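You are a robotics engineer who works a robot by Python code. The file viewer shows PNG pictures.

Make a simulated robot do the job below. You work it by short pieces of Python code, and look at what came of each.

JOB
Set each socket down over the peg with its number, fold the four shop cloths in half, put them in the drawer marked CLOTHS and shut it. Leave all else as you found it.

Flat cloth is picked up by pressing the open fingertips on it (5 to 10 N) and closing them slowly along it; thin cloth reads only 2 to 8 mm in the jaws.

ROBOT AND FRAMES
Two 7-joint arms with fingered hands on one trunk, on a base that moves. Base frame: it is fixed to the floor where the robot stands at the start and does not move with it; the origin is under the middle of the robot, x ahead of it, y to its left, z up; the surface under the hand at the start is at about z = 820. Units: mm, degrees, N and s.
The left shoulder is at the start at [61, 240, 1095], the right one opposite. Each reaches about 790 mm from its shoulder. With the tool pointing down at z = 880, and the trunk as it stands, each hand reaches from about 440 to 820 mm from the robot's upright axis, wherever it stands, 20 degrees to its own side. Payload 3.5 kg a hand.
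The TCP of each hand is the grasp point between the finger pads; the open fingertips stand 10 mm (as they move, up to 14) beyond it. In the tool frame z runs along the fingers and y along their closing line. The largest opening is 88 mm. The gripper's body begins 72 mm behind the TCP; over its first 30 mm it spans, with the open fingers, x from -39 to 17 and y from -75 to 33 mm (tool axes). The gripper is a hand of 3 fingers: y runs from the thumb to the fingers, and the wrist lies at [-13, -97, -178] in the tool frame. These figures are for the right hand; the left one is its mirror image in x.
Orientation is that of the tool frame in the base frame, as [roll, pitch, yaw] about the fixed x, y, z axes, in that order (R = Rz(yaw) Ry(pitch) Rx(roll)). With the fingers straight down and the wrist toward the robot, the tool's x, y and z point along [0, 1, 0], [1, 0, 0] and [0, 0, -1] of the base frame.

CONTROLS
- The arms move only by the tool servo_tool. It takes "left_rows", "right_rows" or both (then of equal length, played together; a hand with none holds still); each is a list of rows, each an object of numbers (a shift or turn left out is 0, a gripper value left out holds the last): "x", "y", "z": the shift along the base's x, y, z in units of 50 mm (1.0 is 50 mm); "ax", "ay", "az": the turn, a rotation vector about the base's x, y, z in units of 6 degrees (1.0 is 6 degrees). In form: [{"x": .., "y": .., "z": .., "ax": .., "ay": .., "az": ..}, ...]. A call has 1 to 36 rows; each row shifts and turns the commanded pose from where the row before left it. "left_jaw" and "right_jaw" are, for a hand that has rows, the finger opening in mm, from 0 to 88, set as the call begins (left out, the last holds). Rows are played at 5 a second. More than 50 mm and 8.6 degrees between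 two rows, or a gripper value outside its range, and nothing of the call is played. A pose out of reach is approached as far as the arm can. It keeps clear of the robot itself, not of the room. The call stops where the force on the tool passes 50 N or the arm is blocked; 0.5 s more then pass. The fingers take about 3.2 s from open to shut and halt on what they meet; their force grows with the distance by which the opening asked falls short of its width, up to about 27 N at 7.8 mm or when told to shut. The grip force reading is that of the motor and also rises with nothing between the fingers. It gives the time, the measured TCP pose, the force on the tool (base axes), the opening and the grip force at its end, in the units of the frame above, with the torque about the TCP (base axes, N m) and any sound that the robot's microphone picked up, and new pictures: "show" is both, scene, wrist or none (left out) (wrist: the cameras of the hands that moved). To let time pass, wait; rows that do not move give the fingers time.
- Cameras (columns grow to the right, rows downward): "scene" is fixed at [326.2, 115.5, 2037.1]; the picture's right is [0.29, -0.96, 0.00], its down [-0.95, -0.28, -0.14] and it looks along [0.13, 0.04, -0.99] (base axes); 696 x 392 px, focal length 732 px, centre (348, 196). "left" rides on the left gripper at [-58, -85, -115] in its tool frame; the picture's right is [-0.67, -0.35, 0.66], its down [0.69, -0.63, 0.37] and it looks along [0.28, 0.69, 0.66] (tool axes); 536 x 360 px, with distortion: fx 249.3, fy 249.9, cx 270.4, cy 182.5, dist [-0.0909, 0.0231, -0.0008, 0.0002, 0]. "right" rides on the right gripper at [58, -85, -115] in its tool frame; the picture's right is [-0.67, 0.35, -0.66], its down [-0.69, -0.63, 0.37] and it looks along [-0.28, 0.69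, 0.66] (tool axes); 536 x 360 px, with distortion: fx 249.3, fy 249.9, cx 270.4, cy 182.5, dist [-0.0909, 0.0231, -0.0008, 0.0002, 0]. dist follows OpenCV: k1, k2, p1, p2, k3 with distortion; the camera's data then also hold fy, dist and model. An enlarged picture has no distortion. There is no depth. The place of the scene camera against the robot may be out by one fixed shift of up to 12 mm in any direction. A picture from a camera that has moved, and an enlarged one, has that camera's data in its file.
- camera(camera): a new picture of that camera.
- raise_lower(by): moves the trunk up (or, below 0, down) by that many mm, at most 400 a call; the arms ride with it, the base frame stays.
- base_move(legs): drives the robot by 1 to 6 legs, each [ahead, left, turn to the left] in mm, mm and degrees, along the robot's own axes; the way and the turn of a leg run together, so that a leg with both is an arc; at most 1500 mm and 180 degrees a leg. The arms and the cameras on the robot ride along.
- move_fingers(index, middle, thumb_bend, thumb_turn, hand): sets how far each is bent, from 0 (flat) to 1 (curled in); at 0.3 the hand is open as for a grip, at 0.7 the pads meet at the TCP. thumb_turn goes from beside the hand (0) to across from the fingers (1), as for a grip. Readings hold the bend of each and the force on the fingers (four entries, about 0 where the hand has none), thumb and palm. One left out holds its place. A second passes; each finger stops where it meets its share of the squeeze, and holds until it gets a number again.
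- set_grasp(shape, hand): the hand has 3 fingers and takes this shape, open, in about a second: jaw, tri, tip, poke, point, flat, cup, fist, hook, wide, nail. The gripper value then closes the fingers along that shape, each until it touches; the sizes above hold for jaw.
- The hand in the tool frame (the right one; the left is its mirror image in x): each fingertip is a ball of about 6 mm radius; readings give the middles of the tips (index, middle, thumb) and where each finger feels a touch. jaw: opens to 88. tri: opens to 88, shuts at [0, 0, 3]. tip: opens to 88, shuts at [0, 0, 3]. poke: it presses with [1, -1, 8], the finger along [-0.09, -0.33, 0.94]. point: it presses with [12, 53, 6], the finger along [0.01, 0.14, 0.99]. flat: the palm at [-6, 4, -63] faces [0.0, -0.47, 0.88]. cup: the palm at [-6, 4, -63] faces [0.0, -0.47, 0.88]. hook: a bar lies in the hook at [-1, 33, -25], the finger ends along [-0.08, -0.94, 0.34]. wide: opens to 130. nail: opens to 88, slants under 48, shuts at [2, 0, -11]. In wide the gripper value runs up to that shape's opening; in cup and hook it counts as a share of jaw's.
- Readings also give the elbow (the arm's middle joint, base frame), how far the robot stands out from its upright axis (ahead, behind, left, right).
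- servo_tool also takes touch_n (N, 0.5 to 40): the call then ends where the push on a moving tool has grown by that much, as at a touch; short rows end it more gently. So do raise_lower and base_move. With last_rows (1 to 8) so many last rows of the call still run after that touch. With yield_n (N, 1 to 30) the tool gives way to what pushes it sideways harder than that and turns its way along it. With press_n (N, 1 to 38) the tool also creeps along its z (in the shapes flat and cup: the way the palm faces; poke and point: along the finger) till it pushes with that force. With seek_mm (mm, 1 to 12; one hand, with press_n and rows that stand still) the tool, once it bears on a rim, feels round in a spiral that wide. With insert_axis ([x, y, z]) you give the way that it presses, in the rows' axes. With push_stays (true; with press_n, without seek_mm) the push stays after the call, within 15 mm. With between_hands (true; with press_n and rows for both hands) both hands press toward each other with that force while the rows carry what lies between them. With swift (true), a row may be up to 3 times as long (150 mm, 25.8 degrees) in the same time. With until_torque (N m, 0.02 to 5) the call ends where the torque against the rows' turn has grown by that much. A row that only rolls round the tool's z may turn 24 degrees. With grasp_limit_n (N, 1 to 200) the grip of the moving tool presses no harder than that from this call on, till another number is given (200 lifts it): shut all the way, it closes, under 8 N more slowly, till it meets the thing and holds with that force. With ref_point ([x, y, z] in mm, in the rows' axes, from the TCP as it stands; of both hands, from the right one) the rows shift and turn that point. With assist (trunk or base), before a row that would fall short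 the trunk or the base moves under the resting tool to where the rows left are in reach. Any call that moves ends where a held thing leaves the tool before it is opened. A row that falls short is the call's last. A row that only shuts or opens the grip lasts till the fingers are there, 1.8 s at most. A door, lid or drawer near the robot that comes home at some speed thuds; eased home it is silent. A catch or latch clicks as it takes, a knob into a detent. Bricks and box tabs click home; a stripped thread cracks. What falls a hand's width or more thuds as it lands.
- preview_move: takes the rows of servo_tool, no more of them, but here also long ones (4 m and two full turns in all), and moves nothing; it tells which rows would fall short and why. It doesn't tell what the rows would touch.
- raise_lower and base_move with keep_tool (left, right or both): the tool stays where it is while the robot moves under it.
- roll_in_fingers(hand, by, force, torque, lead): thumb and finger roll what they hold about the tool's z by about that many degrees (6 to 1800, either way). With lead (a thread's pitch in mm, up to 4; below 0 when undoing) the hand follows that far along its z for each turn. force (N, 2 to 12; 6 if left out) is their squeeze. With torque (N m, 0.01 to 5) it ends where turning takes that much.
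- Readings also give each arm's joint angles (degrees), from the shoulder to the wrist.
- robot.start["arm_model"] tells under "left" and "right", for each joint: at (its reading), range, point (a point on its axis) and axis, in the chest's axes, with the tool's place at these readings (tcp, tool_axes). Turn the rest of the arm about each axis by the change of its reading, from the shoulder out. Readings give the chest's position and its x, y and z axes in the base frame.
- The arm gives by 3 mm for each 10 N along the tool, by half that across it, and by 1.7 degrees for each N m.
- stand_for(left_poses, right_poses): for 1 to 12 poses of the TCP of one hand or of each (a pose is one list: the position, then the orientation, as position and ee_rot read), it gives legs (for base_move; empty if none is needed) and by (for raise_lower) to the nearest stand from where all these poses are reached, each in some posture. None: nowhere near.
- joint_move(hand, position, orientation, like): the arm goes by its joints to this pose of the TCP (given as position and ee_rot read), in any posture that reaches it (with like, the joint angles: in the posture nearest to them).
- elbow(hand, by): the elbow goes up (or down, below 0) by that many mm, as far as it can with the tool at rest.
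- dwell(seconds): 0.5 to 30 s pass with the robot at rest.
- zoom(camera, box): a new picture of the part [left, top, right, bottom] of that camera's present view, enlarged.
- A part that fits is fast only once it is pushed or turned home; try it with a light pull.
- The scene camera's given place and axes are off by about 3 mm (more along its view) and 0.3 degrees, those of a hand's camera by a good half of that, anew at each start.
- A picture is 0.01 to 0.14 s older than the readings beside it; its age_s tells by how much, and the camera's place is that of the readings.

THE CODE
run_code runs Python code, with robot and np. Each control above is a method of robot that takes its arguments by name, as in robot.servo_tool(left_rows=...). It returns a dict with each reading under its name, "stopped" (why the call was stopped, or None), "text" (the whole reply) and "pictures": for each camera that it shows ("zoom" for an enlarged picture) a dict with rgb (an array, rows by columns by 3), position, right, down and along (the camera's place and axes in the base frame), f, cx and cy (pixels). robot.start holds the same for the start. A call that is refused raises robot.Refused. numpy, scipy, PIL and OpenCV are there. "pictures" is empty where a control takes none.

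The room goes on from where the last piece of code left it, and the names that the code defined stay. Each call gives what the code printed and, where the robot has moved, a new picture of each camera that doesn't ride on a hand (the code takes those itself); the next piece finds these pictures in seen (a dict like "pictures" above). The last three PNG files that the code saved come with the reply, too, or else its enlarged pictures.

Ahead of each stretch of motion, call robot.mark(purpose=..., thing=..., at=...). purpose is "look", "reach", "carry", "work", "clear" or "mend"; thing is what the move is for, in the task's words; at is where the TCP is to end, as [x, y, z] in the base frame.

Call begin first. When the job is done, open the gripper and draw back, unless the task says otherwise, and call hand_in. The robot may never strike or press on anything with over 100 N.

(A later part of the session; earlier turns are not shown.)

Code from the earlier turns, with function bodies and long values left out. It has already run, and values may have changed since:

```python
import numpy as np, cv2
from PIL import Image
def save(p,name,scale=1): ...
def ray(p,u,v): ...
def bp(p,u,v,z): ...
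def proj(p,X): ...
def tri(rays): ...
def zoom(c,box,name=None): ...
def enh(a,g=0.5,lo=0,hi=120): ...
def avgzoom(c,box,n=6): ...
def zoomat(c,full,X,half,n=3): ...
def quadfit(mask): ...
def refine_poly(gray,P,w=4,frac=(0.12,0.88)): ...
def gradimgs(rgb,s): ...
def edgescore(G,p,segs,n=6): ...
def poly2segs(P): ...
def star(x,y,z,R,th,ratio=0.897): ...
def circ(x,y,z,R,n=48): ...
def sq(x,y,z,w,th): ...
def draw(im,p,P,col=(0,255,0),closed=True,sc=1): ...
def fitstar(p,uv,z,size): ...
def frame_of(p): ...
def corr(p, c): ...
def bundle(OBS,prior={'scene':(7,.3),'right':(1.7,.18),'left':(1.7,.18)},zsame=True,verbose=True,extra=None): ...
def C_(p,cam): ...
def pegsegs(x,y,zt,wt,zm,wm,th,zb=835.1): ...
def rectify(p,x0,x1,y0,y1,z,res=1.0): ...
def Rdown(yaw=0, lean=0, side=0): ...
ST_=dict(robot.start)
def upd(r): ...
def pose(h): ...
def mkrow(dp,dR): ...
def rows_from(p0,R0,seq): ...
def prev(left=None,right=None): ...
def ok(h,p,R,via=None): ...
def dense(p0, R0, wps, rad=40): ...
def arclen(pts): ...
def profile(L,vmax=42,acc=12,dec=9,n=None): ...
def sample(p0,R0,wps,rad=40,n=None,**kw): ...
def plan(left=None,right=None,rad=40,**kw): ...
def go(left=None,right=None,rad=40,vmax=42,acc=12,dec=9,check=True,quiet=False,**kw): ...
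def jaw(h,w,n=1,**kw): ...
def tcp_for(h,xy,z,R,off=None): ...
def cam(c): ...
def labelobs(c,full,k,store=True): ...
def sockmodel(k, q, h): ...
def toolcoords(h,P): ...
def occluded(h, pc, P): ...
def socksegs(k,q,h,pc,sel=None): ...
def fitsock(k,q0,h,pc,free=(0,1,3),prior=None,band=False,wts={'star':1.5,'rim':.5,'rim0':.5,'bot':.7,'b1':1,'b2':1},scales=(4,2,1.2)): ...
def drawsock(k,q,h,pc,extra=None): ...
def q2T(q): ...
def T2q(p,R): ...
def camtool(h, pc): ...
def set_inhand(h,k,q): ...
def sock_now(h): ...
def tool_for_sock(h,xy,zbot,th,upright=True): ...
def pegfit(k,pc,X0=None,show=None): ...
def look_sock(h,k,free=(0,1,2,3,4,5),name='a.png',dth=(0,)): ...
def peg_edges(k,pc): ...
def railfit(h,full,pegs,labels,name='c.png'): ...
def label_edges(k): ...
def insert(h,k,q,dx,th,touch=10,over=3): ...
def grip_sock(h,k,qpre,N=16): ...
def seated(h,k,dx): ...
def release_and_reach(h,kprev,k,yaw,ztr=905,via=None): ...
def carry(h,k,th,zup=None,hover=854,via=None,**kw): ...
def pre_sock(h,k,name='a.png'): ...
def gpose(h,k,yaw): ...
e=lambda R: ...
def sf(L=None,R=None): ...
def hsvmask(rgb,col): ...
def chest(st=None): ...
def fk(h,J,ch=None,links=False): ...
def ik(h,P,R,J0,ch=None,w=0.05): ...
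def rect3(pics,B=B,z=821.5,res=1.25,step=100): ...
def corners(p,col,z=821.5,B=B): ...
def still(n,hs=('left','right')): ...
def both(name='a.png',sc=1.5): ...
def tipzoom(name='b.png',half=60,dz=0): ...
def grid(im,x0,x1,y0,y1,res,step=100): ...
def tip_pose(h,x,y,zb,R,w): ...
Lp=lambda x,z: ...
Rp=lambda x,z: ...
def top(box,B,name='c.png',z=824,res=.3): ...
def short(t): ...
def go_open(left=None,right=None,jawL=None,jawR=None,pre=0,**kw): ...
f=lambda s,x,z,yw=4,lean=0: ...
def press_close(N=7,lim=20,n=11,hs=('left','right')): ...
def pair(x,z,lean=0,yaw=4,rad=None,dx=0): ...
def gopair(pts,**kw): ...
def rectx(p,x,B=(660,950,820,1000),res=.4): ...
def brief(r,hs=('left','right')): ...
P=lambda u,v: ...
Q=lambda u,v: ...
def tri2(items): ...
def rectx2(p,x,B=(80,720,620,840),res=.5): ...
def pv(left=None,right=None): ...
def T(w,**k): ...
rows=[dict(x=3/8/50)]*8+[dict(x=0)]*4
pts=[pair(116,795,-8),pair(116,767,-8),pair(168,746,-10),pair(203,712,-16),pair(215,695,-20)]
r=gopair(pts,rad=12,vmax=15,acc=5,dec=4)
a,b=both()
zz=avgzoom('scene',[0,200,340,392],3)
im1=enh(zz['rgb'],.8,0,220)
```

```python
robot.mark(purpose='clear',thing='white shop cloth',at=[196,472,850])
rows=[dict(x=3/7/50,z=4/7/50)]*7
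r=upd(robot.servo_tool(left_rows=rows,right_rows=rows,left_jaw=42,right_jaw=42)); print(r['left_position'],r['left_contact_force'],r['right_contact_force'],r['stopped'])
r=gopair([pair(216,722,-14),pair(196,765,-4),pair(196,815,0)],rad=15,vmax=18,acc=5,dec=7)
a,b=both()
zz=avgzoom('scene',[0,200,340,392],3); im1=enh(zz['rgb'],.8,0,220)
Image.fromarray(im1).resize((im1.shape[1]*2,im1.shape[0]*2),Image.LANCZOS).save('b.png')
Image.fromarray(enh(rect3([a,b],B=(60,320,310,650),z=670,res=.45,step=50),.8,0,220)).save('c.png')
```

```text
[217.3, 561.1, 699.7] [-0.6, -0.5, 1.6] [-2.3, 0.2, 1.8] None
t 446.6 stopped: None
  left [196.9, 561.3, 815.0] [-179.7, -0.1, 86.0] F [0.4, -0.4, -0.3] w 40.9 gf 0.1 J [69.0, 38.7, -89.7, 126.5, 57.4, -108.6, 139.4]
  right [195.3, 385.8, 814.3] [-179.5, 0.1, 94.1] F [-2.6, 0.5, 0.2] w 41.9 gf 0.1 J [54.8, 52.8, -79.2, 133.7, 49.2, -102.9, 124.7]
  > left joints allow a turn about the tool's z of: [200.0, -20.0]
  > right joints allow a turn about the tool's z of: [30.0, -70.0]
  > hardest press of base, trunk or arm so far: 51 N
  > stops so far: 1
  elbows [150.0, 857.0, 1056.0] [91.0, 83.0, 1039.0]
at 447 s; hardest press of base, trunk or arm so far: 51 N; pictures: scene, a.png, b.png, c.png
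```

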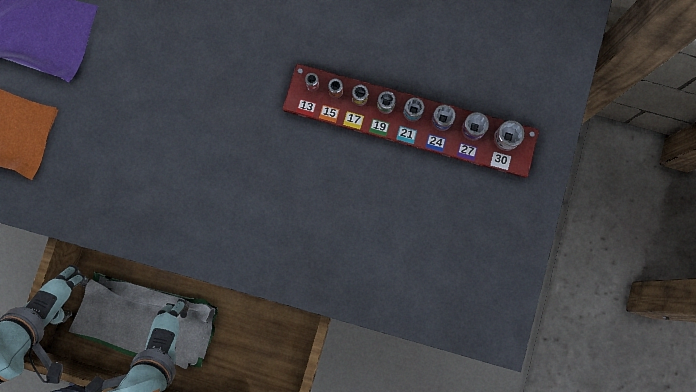

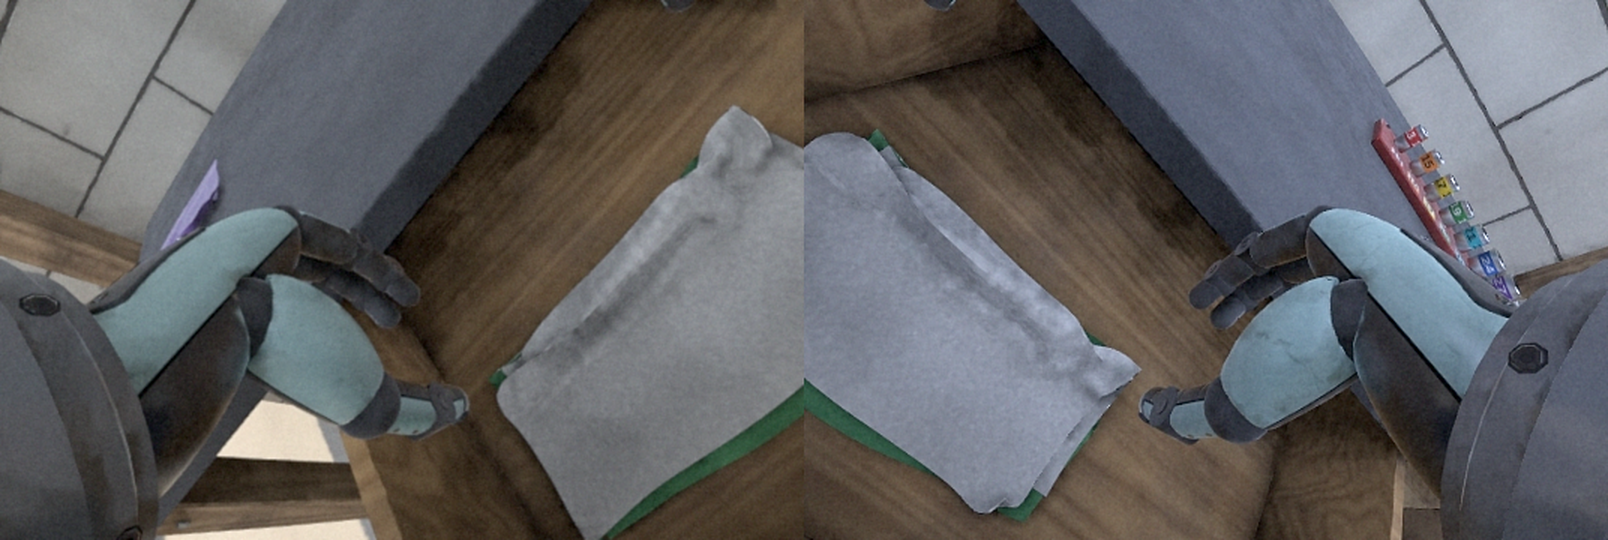

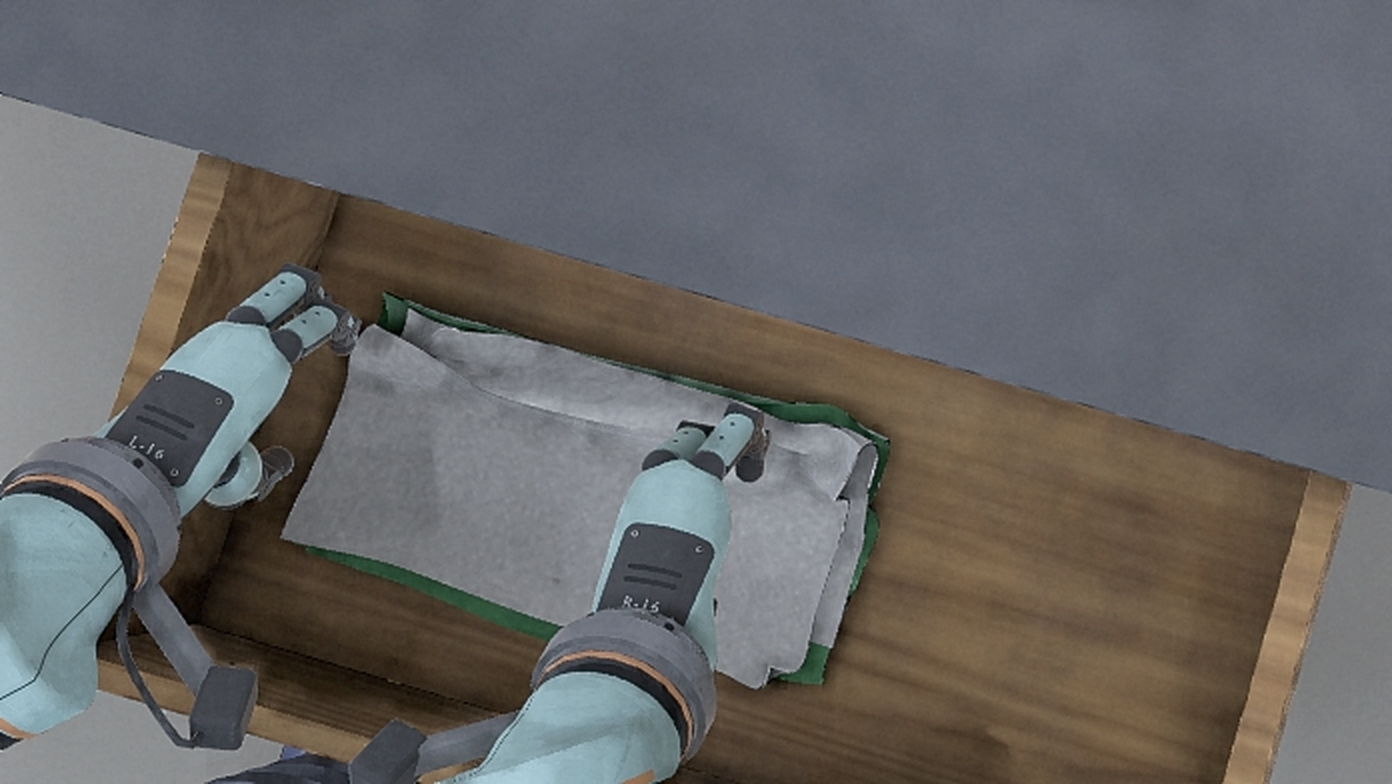

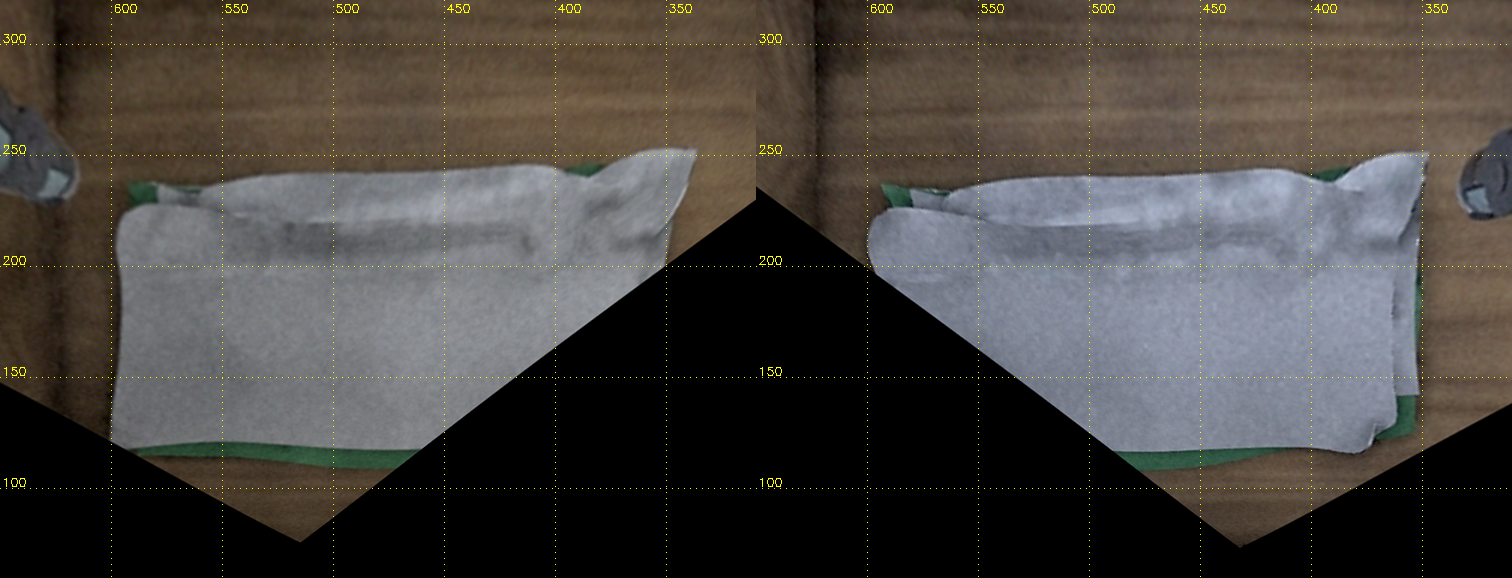

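```python
z1=zoomat('right',b,np.array([135,368,670.]),32,6)
i1=enh(z1['rgb'],1,0,200); Image.fromarray(i1).resize((i1.shape[1]*2,i1.shape[0]*2),Image.LANCZOS).save('a.png')
zz=avgzoom('scene',[130,300,246,375],8); im1=enh(zz['rgb'],.9,0,180)
Image.fromarray(im1).resize((im1.shape[1]*2,im1.shape[0]*2),Image.LANCZOS).save('b.png')
```

```text
at 447 s; hardest press of base, trunk or arm so far: 51 N; pictures: a.png, b.png
```

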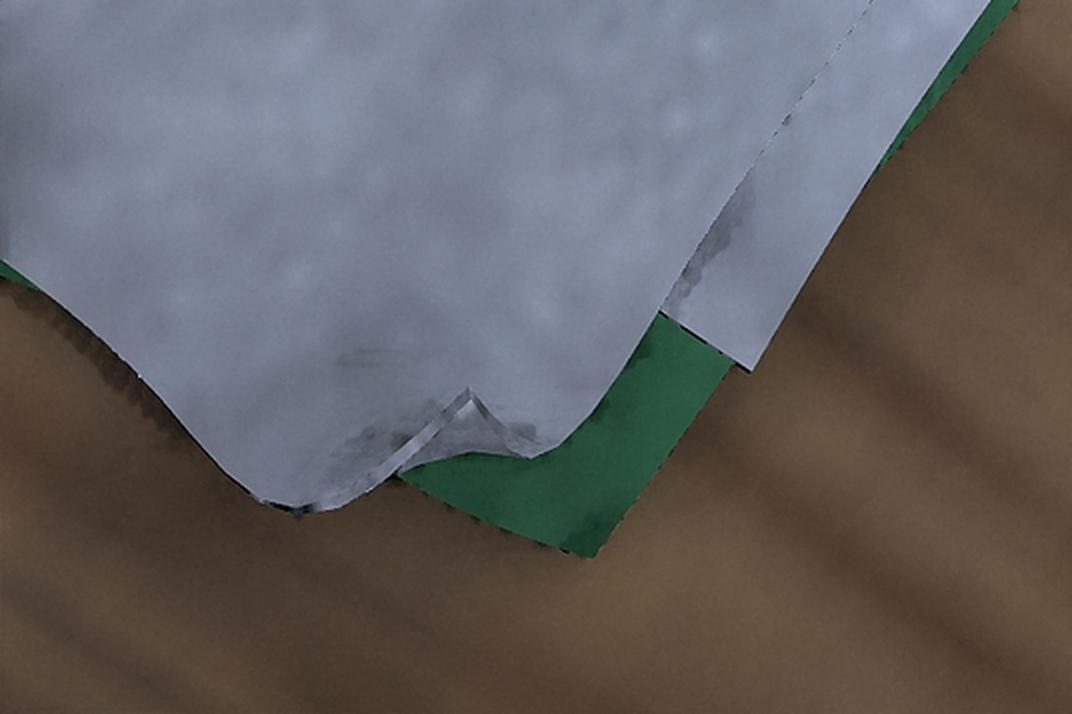

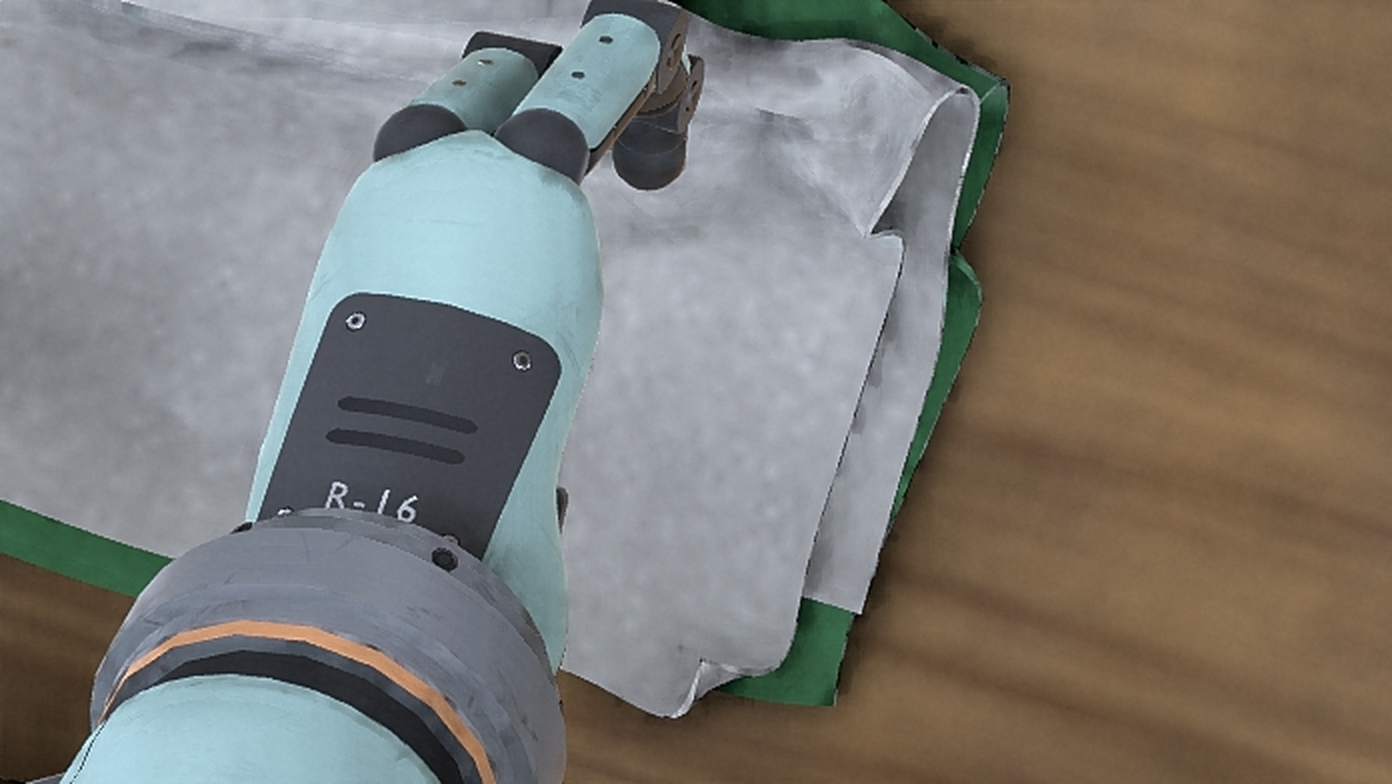

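```python
robot.mark(purpose='reach',thing='orange shop cloth',at=[383,815,833])
p1=pair(205,872,0)
yl,yr=603,419
r=go_open(left=[p1[0],pair(335,900,4)[0]],right=[p1[1],pair(335,900,4)[1]],jawL=46,jawR=46,rad=45,vmax=32,acc=8,dec=9)
r=upd(robot.base_move(legs=[[-4,304,0.1]])); print(r['robot x, y, heading'],r['stopped'],r['right_position'],r['left_position'])
a,b=both()
Image.fromarray(enh(rect3([a,b],B=(300,720,640,990),z=826,res=.5,step=50),.7,0,200)).save('c.png')
```

```text
t 449.0 stopped: None
  left [334.9, 603.1, 899.6] [176.1, -0.1, 86.0] F [-0.7, 0.0, 0.7] w 44.9 gf 0.0 J [77.7, 50.4, -78.2, 114.6, 62.5, -88.4, 112.2]
  right [335.3, 419.1, 898.9] [175.9, 0.2, 94.2] F [-0.7, 1.4, 0.3] w 44.9 gf 0.1 J [70.0, 48.0, -69.0, 114.4, 62.0, -94.5, 108.5]
  > left joints allow a turn about the tool's z of: [50.0, -40.0]
  > right joints allow a turn about the tool's z of: [40.0, -300.0]
  > hardest press of base, trunk or arm so far: 51 N
  > stops so far: 1
  elbows [150.0, 896.0, 1125.0] [144.0, 124.0, 1090.0]
[-179.3, 811.7, 0.1] None [331.0, 723.4, 898.9] [330.5, 907.2, 899.7]
at 452 s; hardest press of base, trunk or arm so far: 51 N; pictures: scene, a.png, c.png
```

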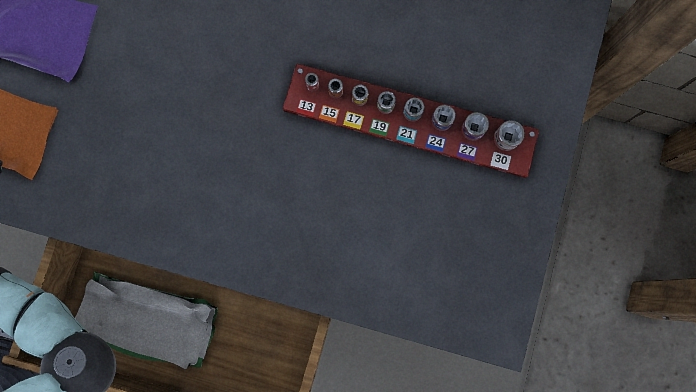

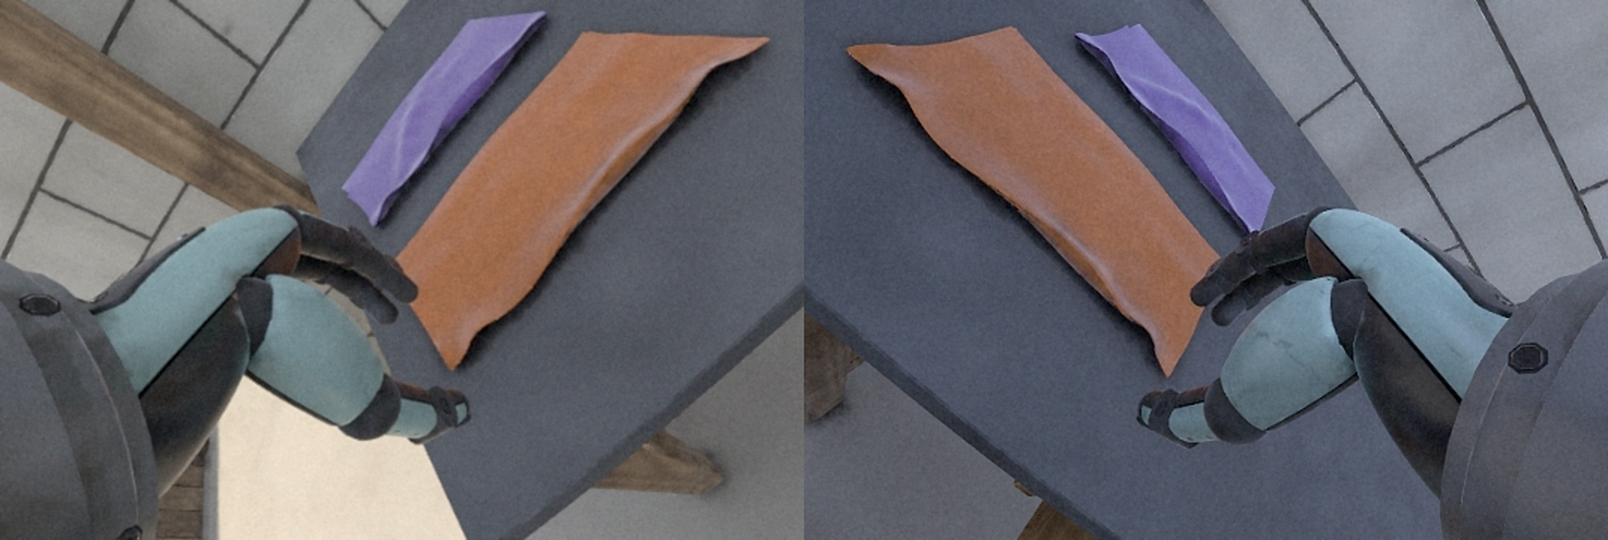

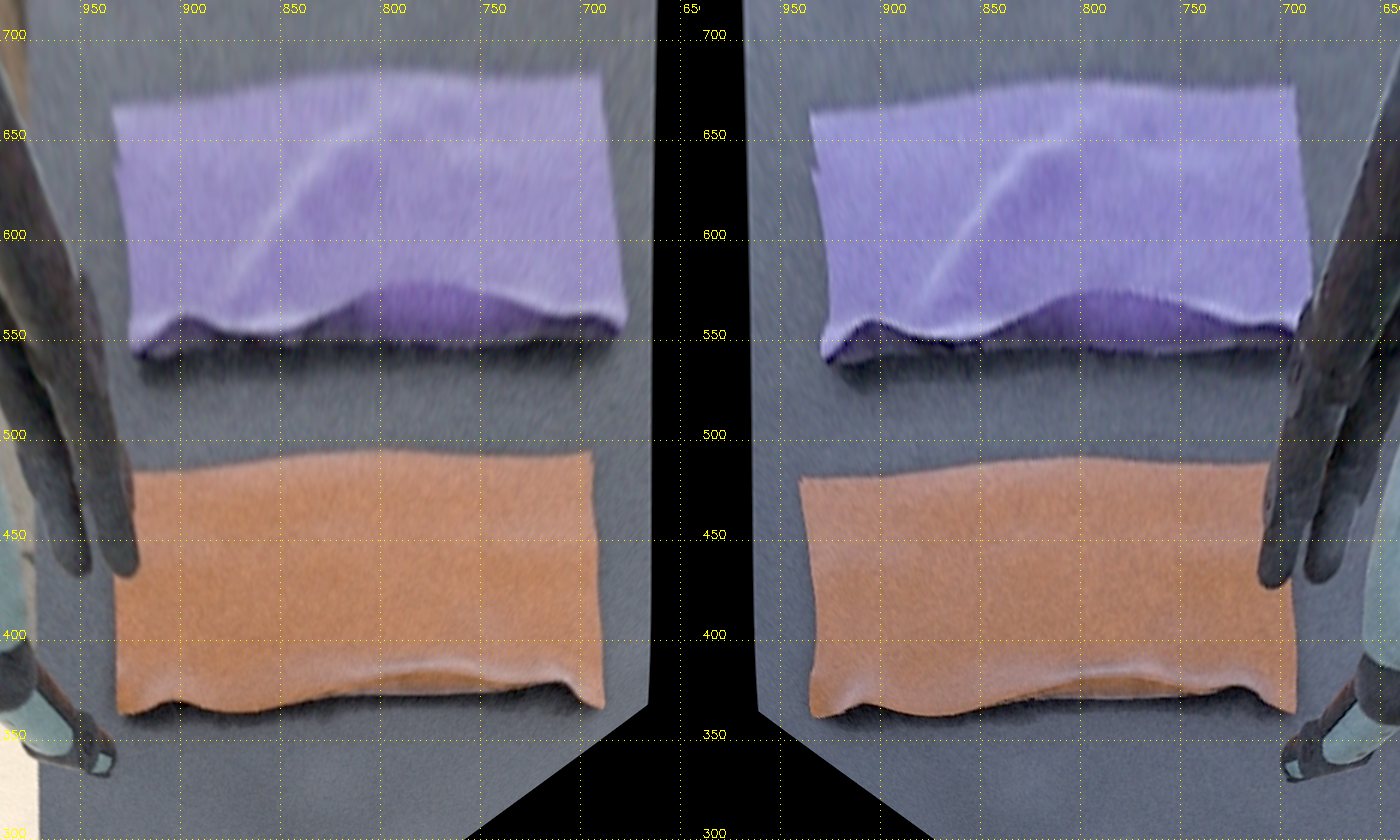

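```python
import inspect
a,b=both()
s=robot.camera(camera='scene')
from PIL import Image
Image.fromarray(s['pictures']['scene']['rgb']).resize((1392,784)).save('s.png')
print(s['text'][:1500])
```

```text
taken
at 452 s; hardest press of base, trunk or arm so far: 51 N; pictures: a.png, s.png
```

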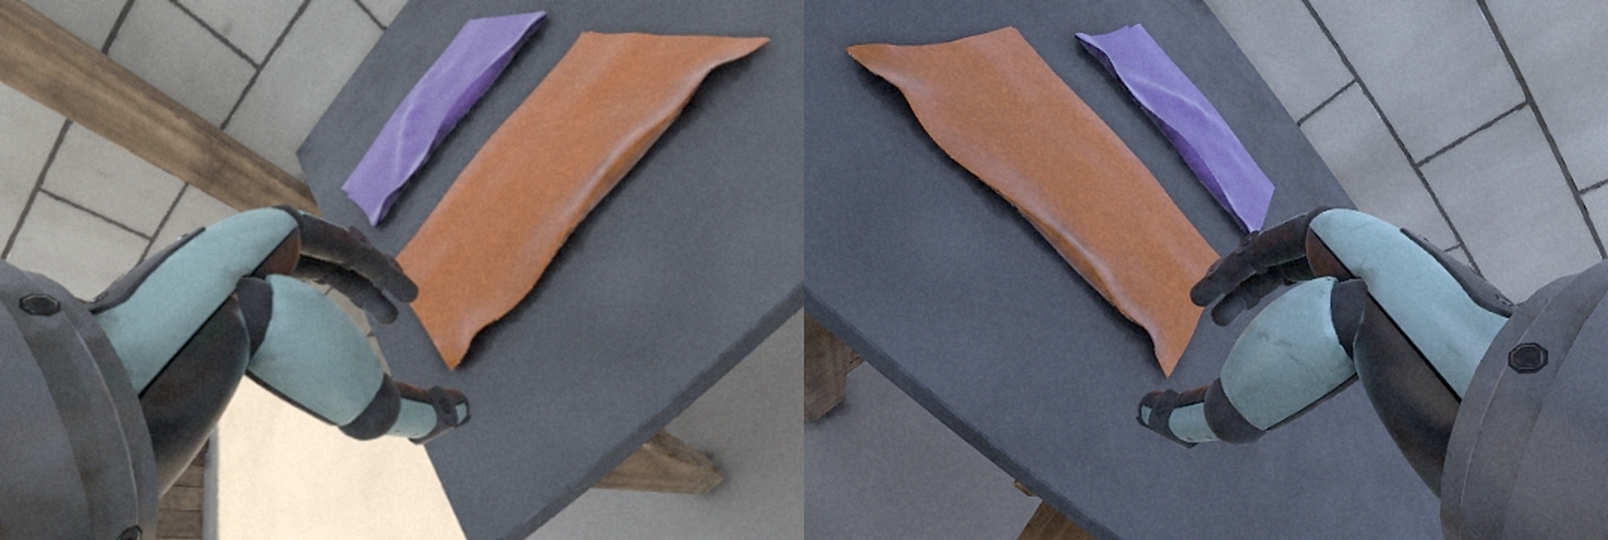

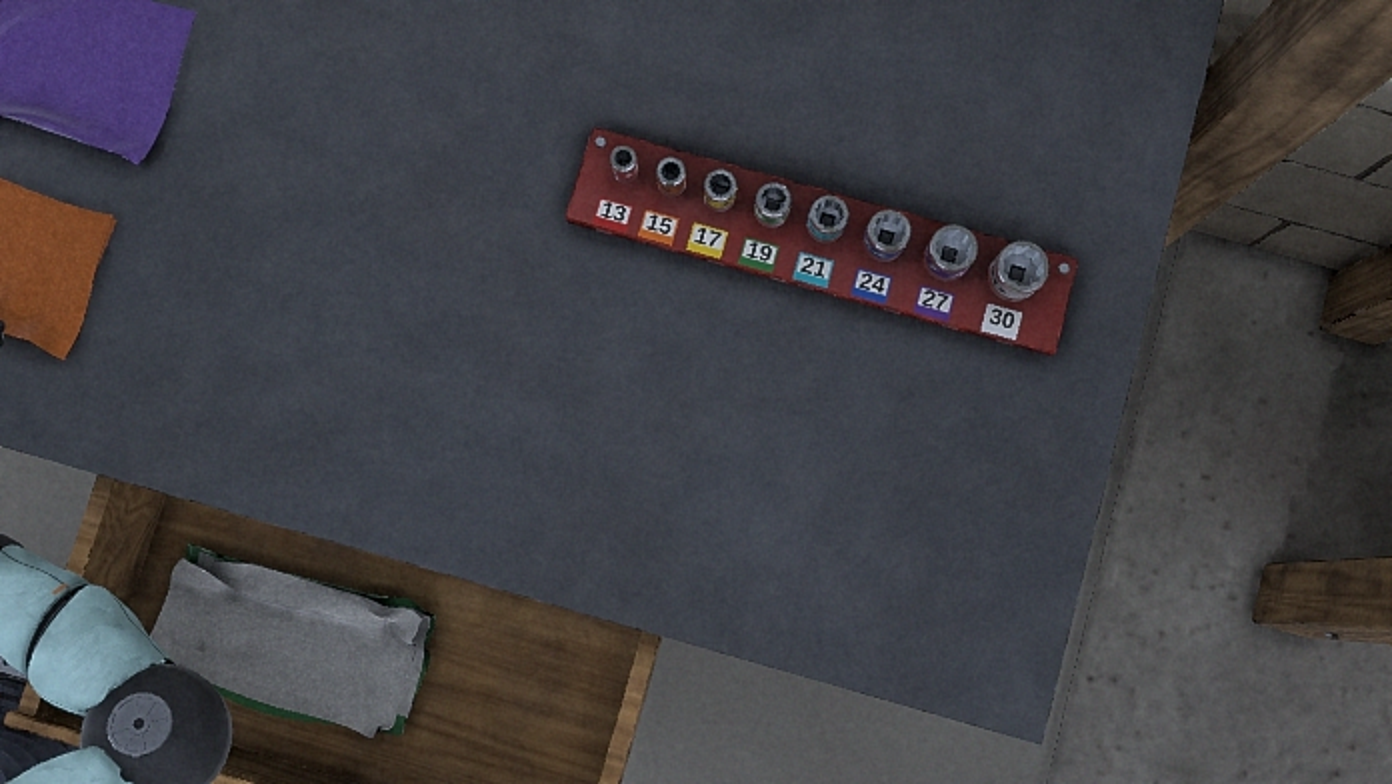

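```python
print(yl,yr)
im=rect3([a,b],B=(330,720,660,970),z=823,res=0.5,step=50)
Image.fromarray(im).save('r.png'); print(im.shape)
print({k:ST_[k] for k in ST_ if 'elbow' in k or 'joint' in k or 'base' in k})
```

```text
603 419
(780, 1240, 3)
{'left_joint angles': [77.7, 50.5, -78.1, 114.6, 62.6, -88.4, 112.1], 'left_elbow': [145.0, 1199.0, 1126.0], 'right_joint angles': [70.0, 47.9, -69.0, 114.3, 62.0, -94.5, 108.5], 'right_elbow': [140.0, 427.0, 1090.0], "right joints allow a turn about the tool's z of": [40.0, -300.0], "left joints allow a turn about the tool's z of": [50.0, -40.0], 'hardest press of base, trunk or arm so far': '51 N'}
at 452 s; hardest press of base, trunk or arm so far: 51 N; pictures: r.png
```

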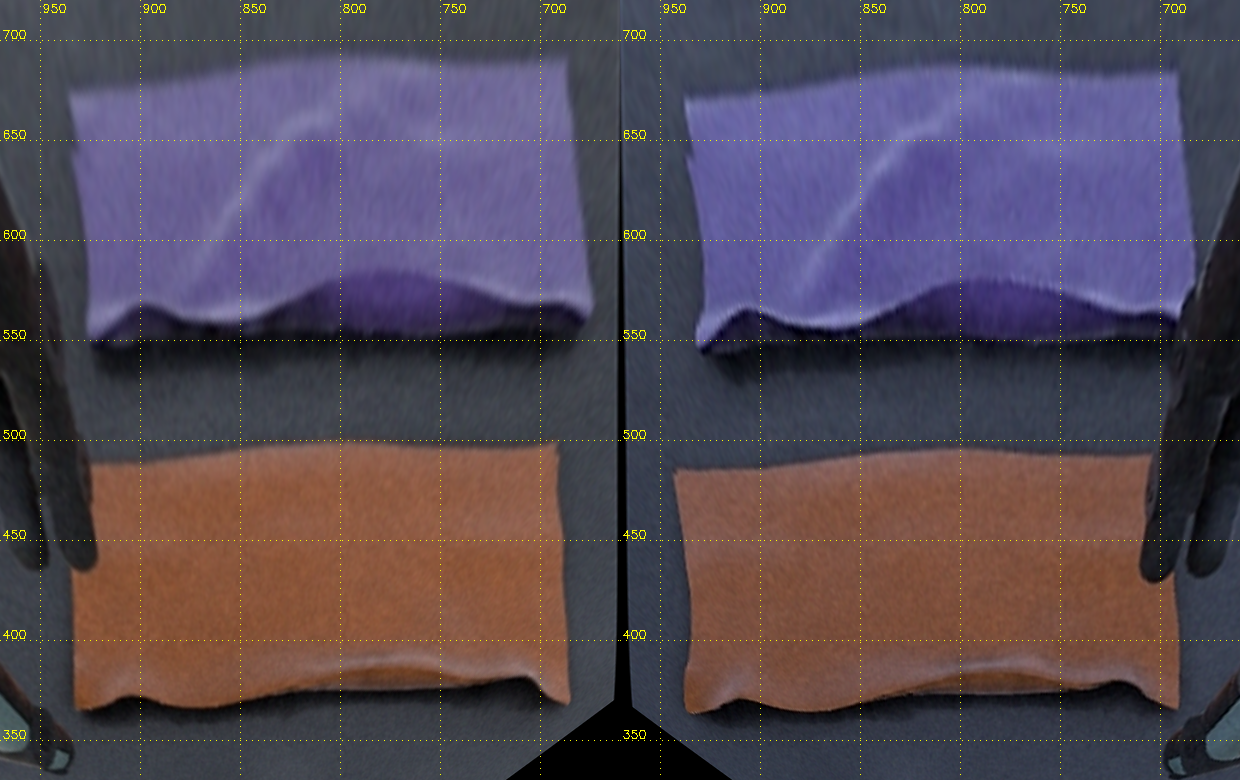

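```python
yl,yr=904,721
robot.mark(purpose='reach',thing='orange shop cloth',at=[386,812,833])
r=gopair([pair(383,865,5,dx=3),pair(386,833.3,5,dx=3)],rad=25,vmax=25,acc=8,dec=5,left_jaw=44,right_jaw=44)
a,b=both()
```

```text
t 453.4 stopped: None
  left [382.9, 902.3, 833.6] [175.1, -0.2, 86.0] F [-1.1, -0.5, 2.4] w 43.9 gf 0.1 J [72.2, 42.7, -79.4, 96.8, 51.3, -75.3, 102.9]
  right [388.7, 719.9, 832.3] [175.1, 0.1, 94.2] F [-2.0, 0.5, 1.3] w 43.6 gf 0.0 J [65.9, 41.1, -70.5, 95.5, 50.0, -78.0, 96.8]
  > left joints allow a turn about the tool's z of: [40.0, -100.0]
  > right joints allow a turn about the tool's z of: [70.0, -40.0]
  > hardest press of base, trunk or arm so far: 51 N
  > stops so far: 1
  elbows [149.0, 1172.0, 1083.0] [140.0, 450.0, 1055.0]
at 453 s; hardest press of base, trunk or arm so far: 51 N; pictures: scene, a.png
```

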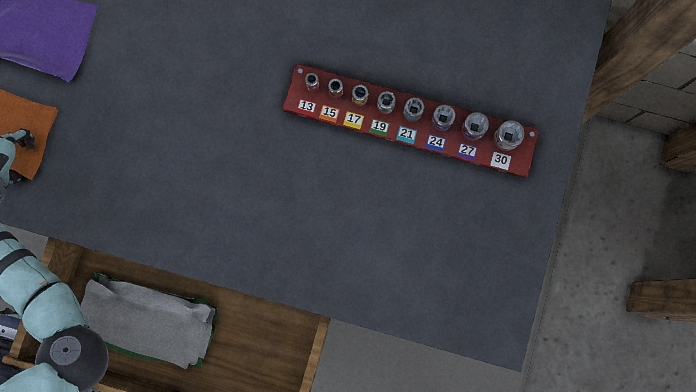

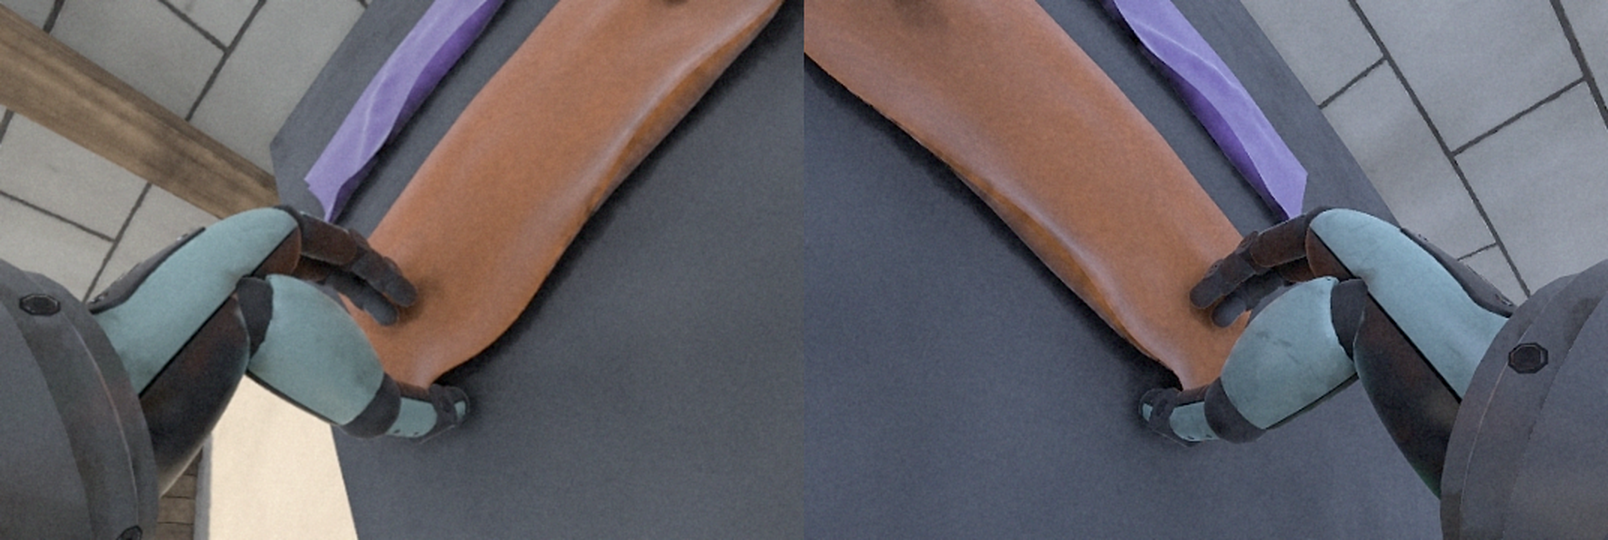

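```python
rows=[dict(x=10/7/50)]*7+[dict(x=0)]*4
r=upd(robot.servo_tool(left_rows=rows,right_rows=rows,left_jaw=0,right_jaw=0,grasp_limit_n=14)); brief(r)
robot.mark(purpose='carry',thing='orange shop cloth',at=[215,472,708])
r=gopair([pair(398,862,5,dx=3)],vmax=14,acc=5,dec=8)
a,b=both()
```

```text
t 456.0 stopped: None
  left [392.4, 902.1, 834.1] [175.0, -0.1, 86.0] F [-1.6, -2.5, 2.8] w 0.0 gf 13.8 J [72.7, 41.9, -79.1, 94.3, 51.6, -73.7, 101.0]
  right [398.5, 720.8, 833.1] [175.0, 0.0, 94.3] F [-0.5, 2.2, 3.3] w 0.0 gf 13.8 J [66.5, 40.3, -70.3, 92.9, 50.2, -76.3, 95.0]
  > left joints allow a turn about the tool's z of: [40.0, -70.0]
  > right joints allow a turn about the tool's z of: [100.0, -40.0]
  > hardest press of base, trunk or arm so far: 51 N
  > stops so far: 1
  elbows [151.0, 1168.0, 1083.0] [143.0, 455.0, 1056.0]
t 457.4 stopped: None
  left [395.2, 904.5, 861.3] [175.0, -0.2, 86.0] F [0.3, -2.1, 0.0] w 0.0 gf 14.4 J [75.7, 44.1, -79.0, 96.7, 55.7, -75.3, 100.9]
  right [401.6, 720.1, 860.0] [175.1, 0.0, 93.8] F [-1.4, 1.1, 0.9] w 0.0 gf 14.3 J [69.4, 41.9, -69.9, 95.0, 54.5, -79.1, 95.8]
  > left joints allow a turn about the tool's z of: [40.0, -60.0]
  > right joints allow a turn about the tool's z of: [70.0, -120.0]
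  > hardest press of base, trunk or arm so far: 51 N
  > stops so far: 1
  elbows [154.0, 1173.0, 1103.0] [148.0, 451.9, 1073.0]
at 457 s; hardest press of base, trunk or arm so far: 51 N; pictures: scene, a.png
```

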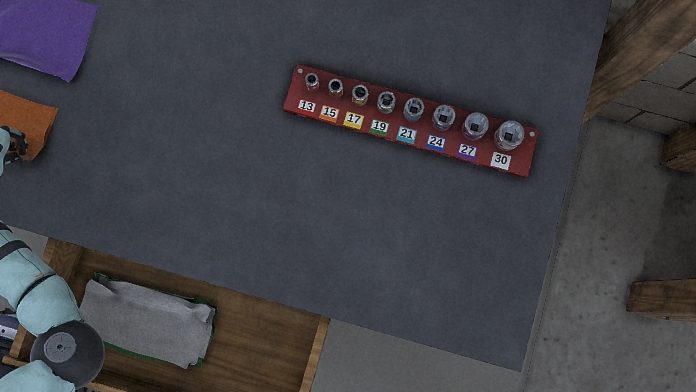

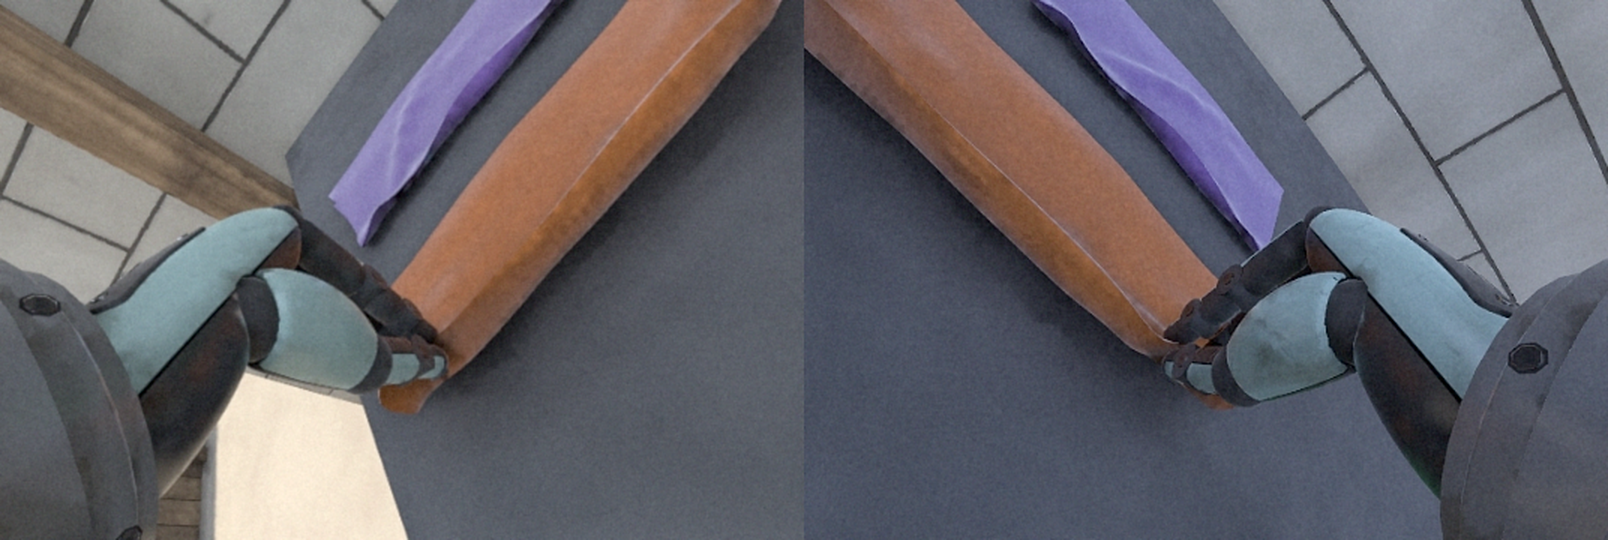

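```python
r=gopair([pair(405,910,3,dx=1),pair(385,960,0)],rad=30,vmax=22,acc=6,dec=6)
assert r['left_grip force']>12 and r['right_grip force']>12 if 'left_grip force' in r else True
print([k for k in r if 'grip' in k or 'base' in k or 'robot' in k])
a,b=both()
```

```text
t 459.3 stopped: None
  left [385.6, 903.8, 960.4] [179.8, 0.4, 86.1] F [0.0, -1.6, 0.0] w 0.0 gf 13.8 J [85.9, 49.3, -74.1, 101.3, 77.6, -84.9, 97.6]
  right [384.6, 720.9, 959.5] [179.6, 0.1, 93.8] F [-1.3, 1.1, 1.0] w 0.0 gf 13.9 J [79.1, 47.0, -65.0, 101.7, 76.3, -92.7, 96.9]
  > left joints allow a turn about the tool's z of: [140.0, -100.0]
  > right joints allow a turn about the tool's z of: [60.0, -140.0]
  > hardest press of base, trunk or arm so far: 51 N
  > stops so far: 1
  elbows [158.0, 1181.0, 1164.0] [158.0, 444.0, 1132.0]
['left_grip_width', 'right_grip_width', 'robot x, y, heading', 'hardest press of base, trunk or arm so far']
at 459 s; hardest press of base, trunk or arm so far: 51 N; pictures: scene, a.png
```

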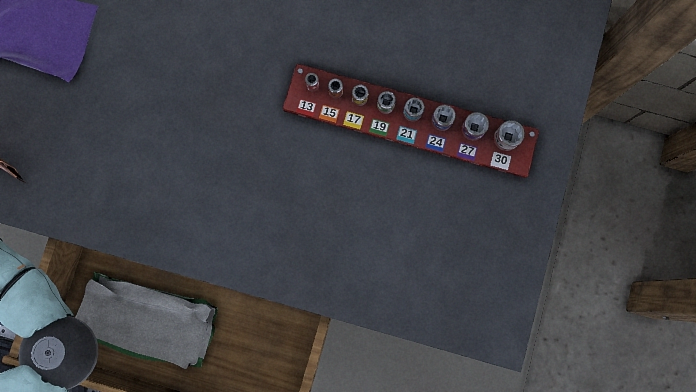

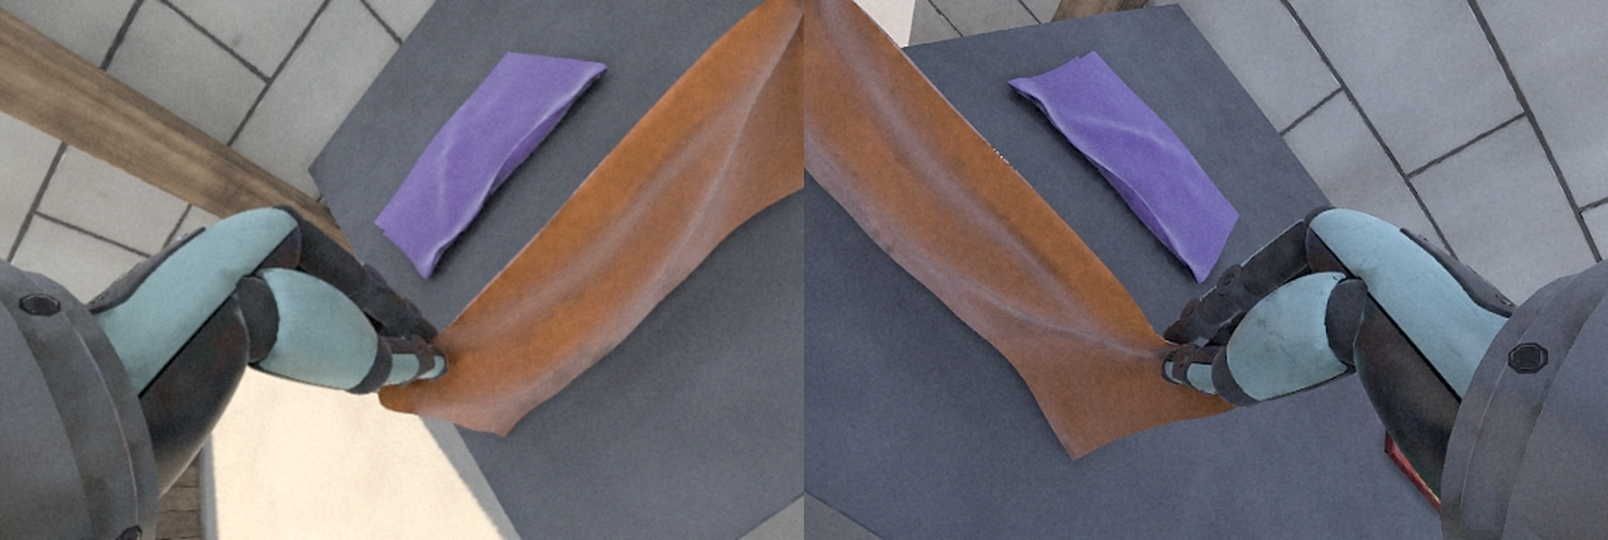

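```python
print(ST_['robot x, y, heading'])
r=upd(robot.base_move(legs=[[-12,-305,0]])); brief(r); print(r['robot x, y, heading'])
a,b=both()
```

```text
[-179.3, 811.5, 0.1]
t 463.3 stopped: None
  left [375.0, 599.7, 960.3] [179.9, 0.3, 86.2] F [-0.2, -0.2, -0.1] w 0.0 gf 14.1 J [85.9, 49.3, -74.1, 101.3, 77.6, -84.9, 97.6]
  right [374.6, 416.6, 958.9] [179.9, -0.1, 93.9] F [-2.4, 0.0, 1.2] w 0.0 gf 14.3 J [79.0, 47.0, -64.9, 101.5, 76.5, -92.6, 96.7]
  > hardest press of base, trunk or arm so far: 51 N
  > stops so far: 1
  elbows [147.0, 878.0, 1164.0] [148.0, 140.0, 1131.0]
[-192.6, 509.3, 0.2]
at 464 s; hardest press of base, trunk or arm so far: 51 N; pictures: scene, a.png
```

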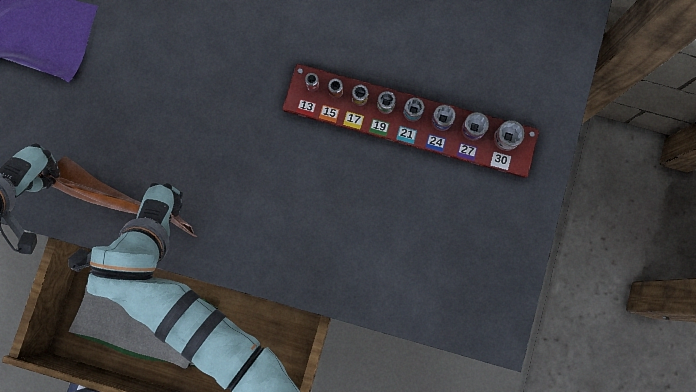

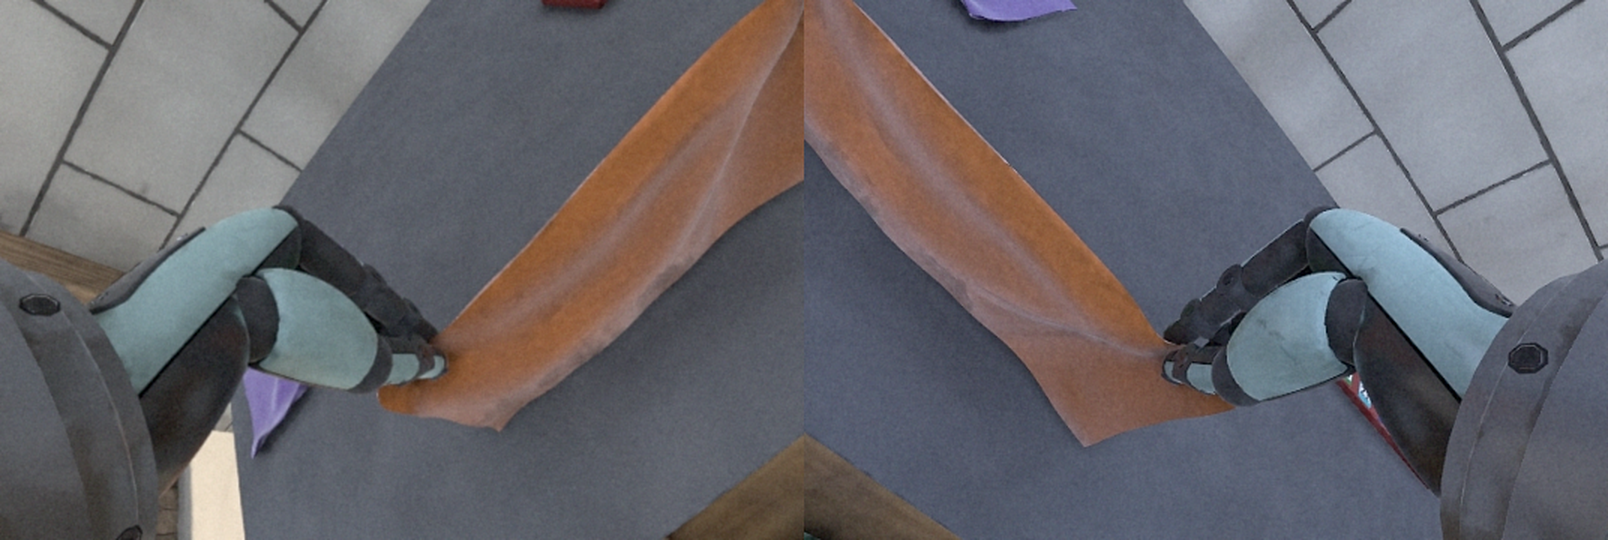

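```python
yl,yr=564,381
W1=[pair(235,958,0),pair(165,872,-5),pair(118,806,-8)]
W2=[pair(116,780,-8),pair(168,759,-10),pair(203,725,-16),pair(215,708,-20)]
print(pv([p[0] for p in W1+W2],[p[1] for p in W1+W2]))
r=gopair(W1,rad=45,vmax=28,acc=7,dec=5)
a,b=both()
```

```text
every row is in reach
t 467.7 stopped: None
  left [117.4, 565.3, 805.9] [-172.0, 0.1, 85.9] F [1.4, -0.7, 1.6] w 0.0 gf 14.2 J [71.7, 37.4, -96.0, 133.0, 64.4, -111.0, 149.0]
  right [117.6, 382.1, 805.6] [-172.2, 0.3, 93.9] F [-1.7, -0.2, 1.3] w 0.0 gf 14.0 J [54.1, 52.4, -83.7, 140.2, 55.8, -110.2, 133.0]
  > left joints allow a turn about the tool's z of: [200.0, -10.0]
  > right joints allow a turn about the tool's z of: [20.0, -70.0]
  > hardest press of base, trunk or arm so far: 51 N
  > stops so far: 1
  elbows [140.0, 847.0, 1062.0] [75.0, 82.0, 1033.0]
at 468 s; hardest press of base, trunk or arm so far: 51 N; pictures: scene, a.png
```

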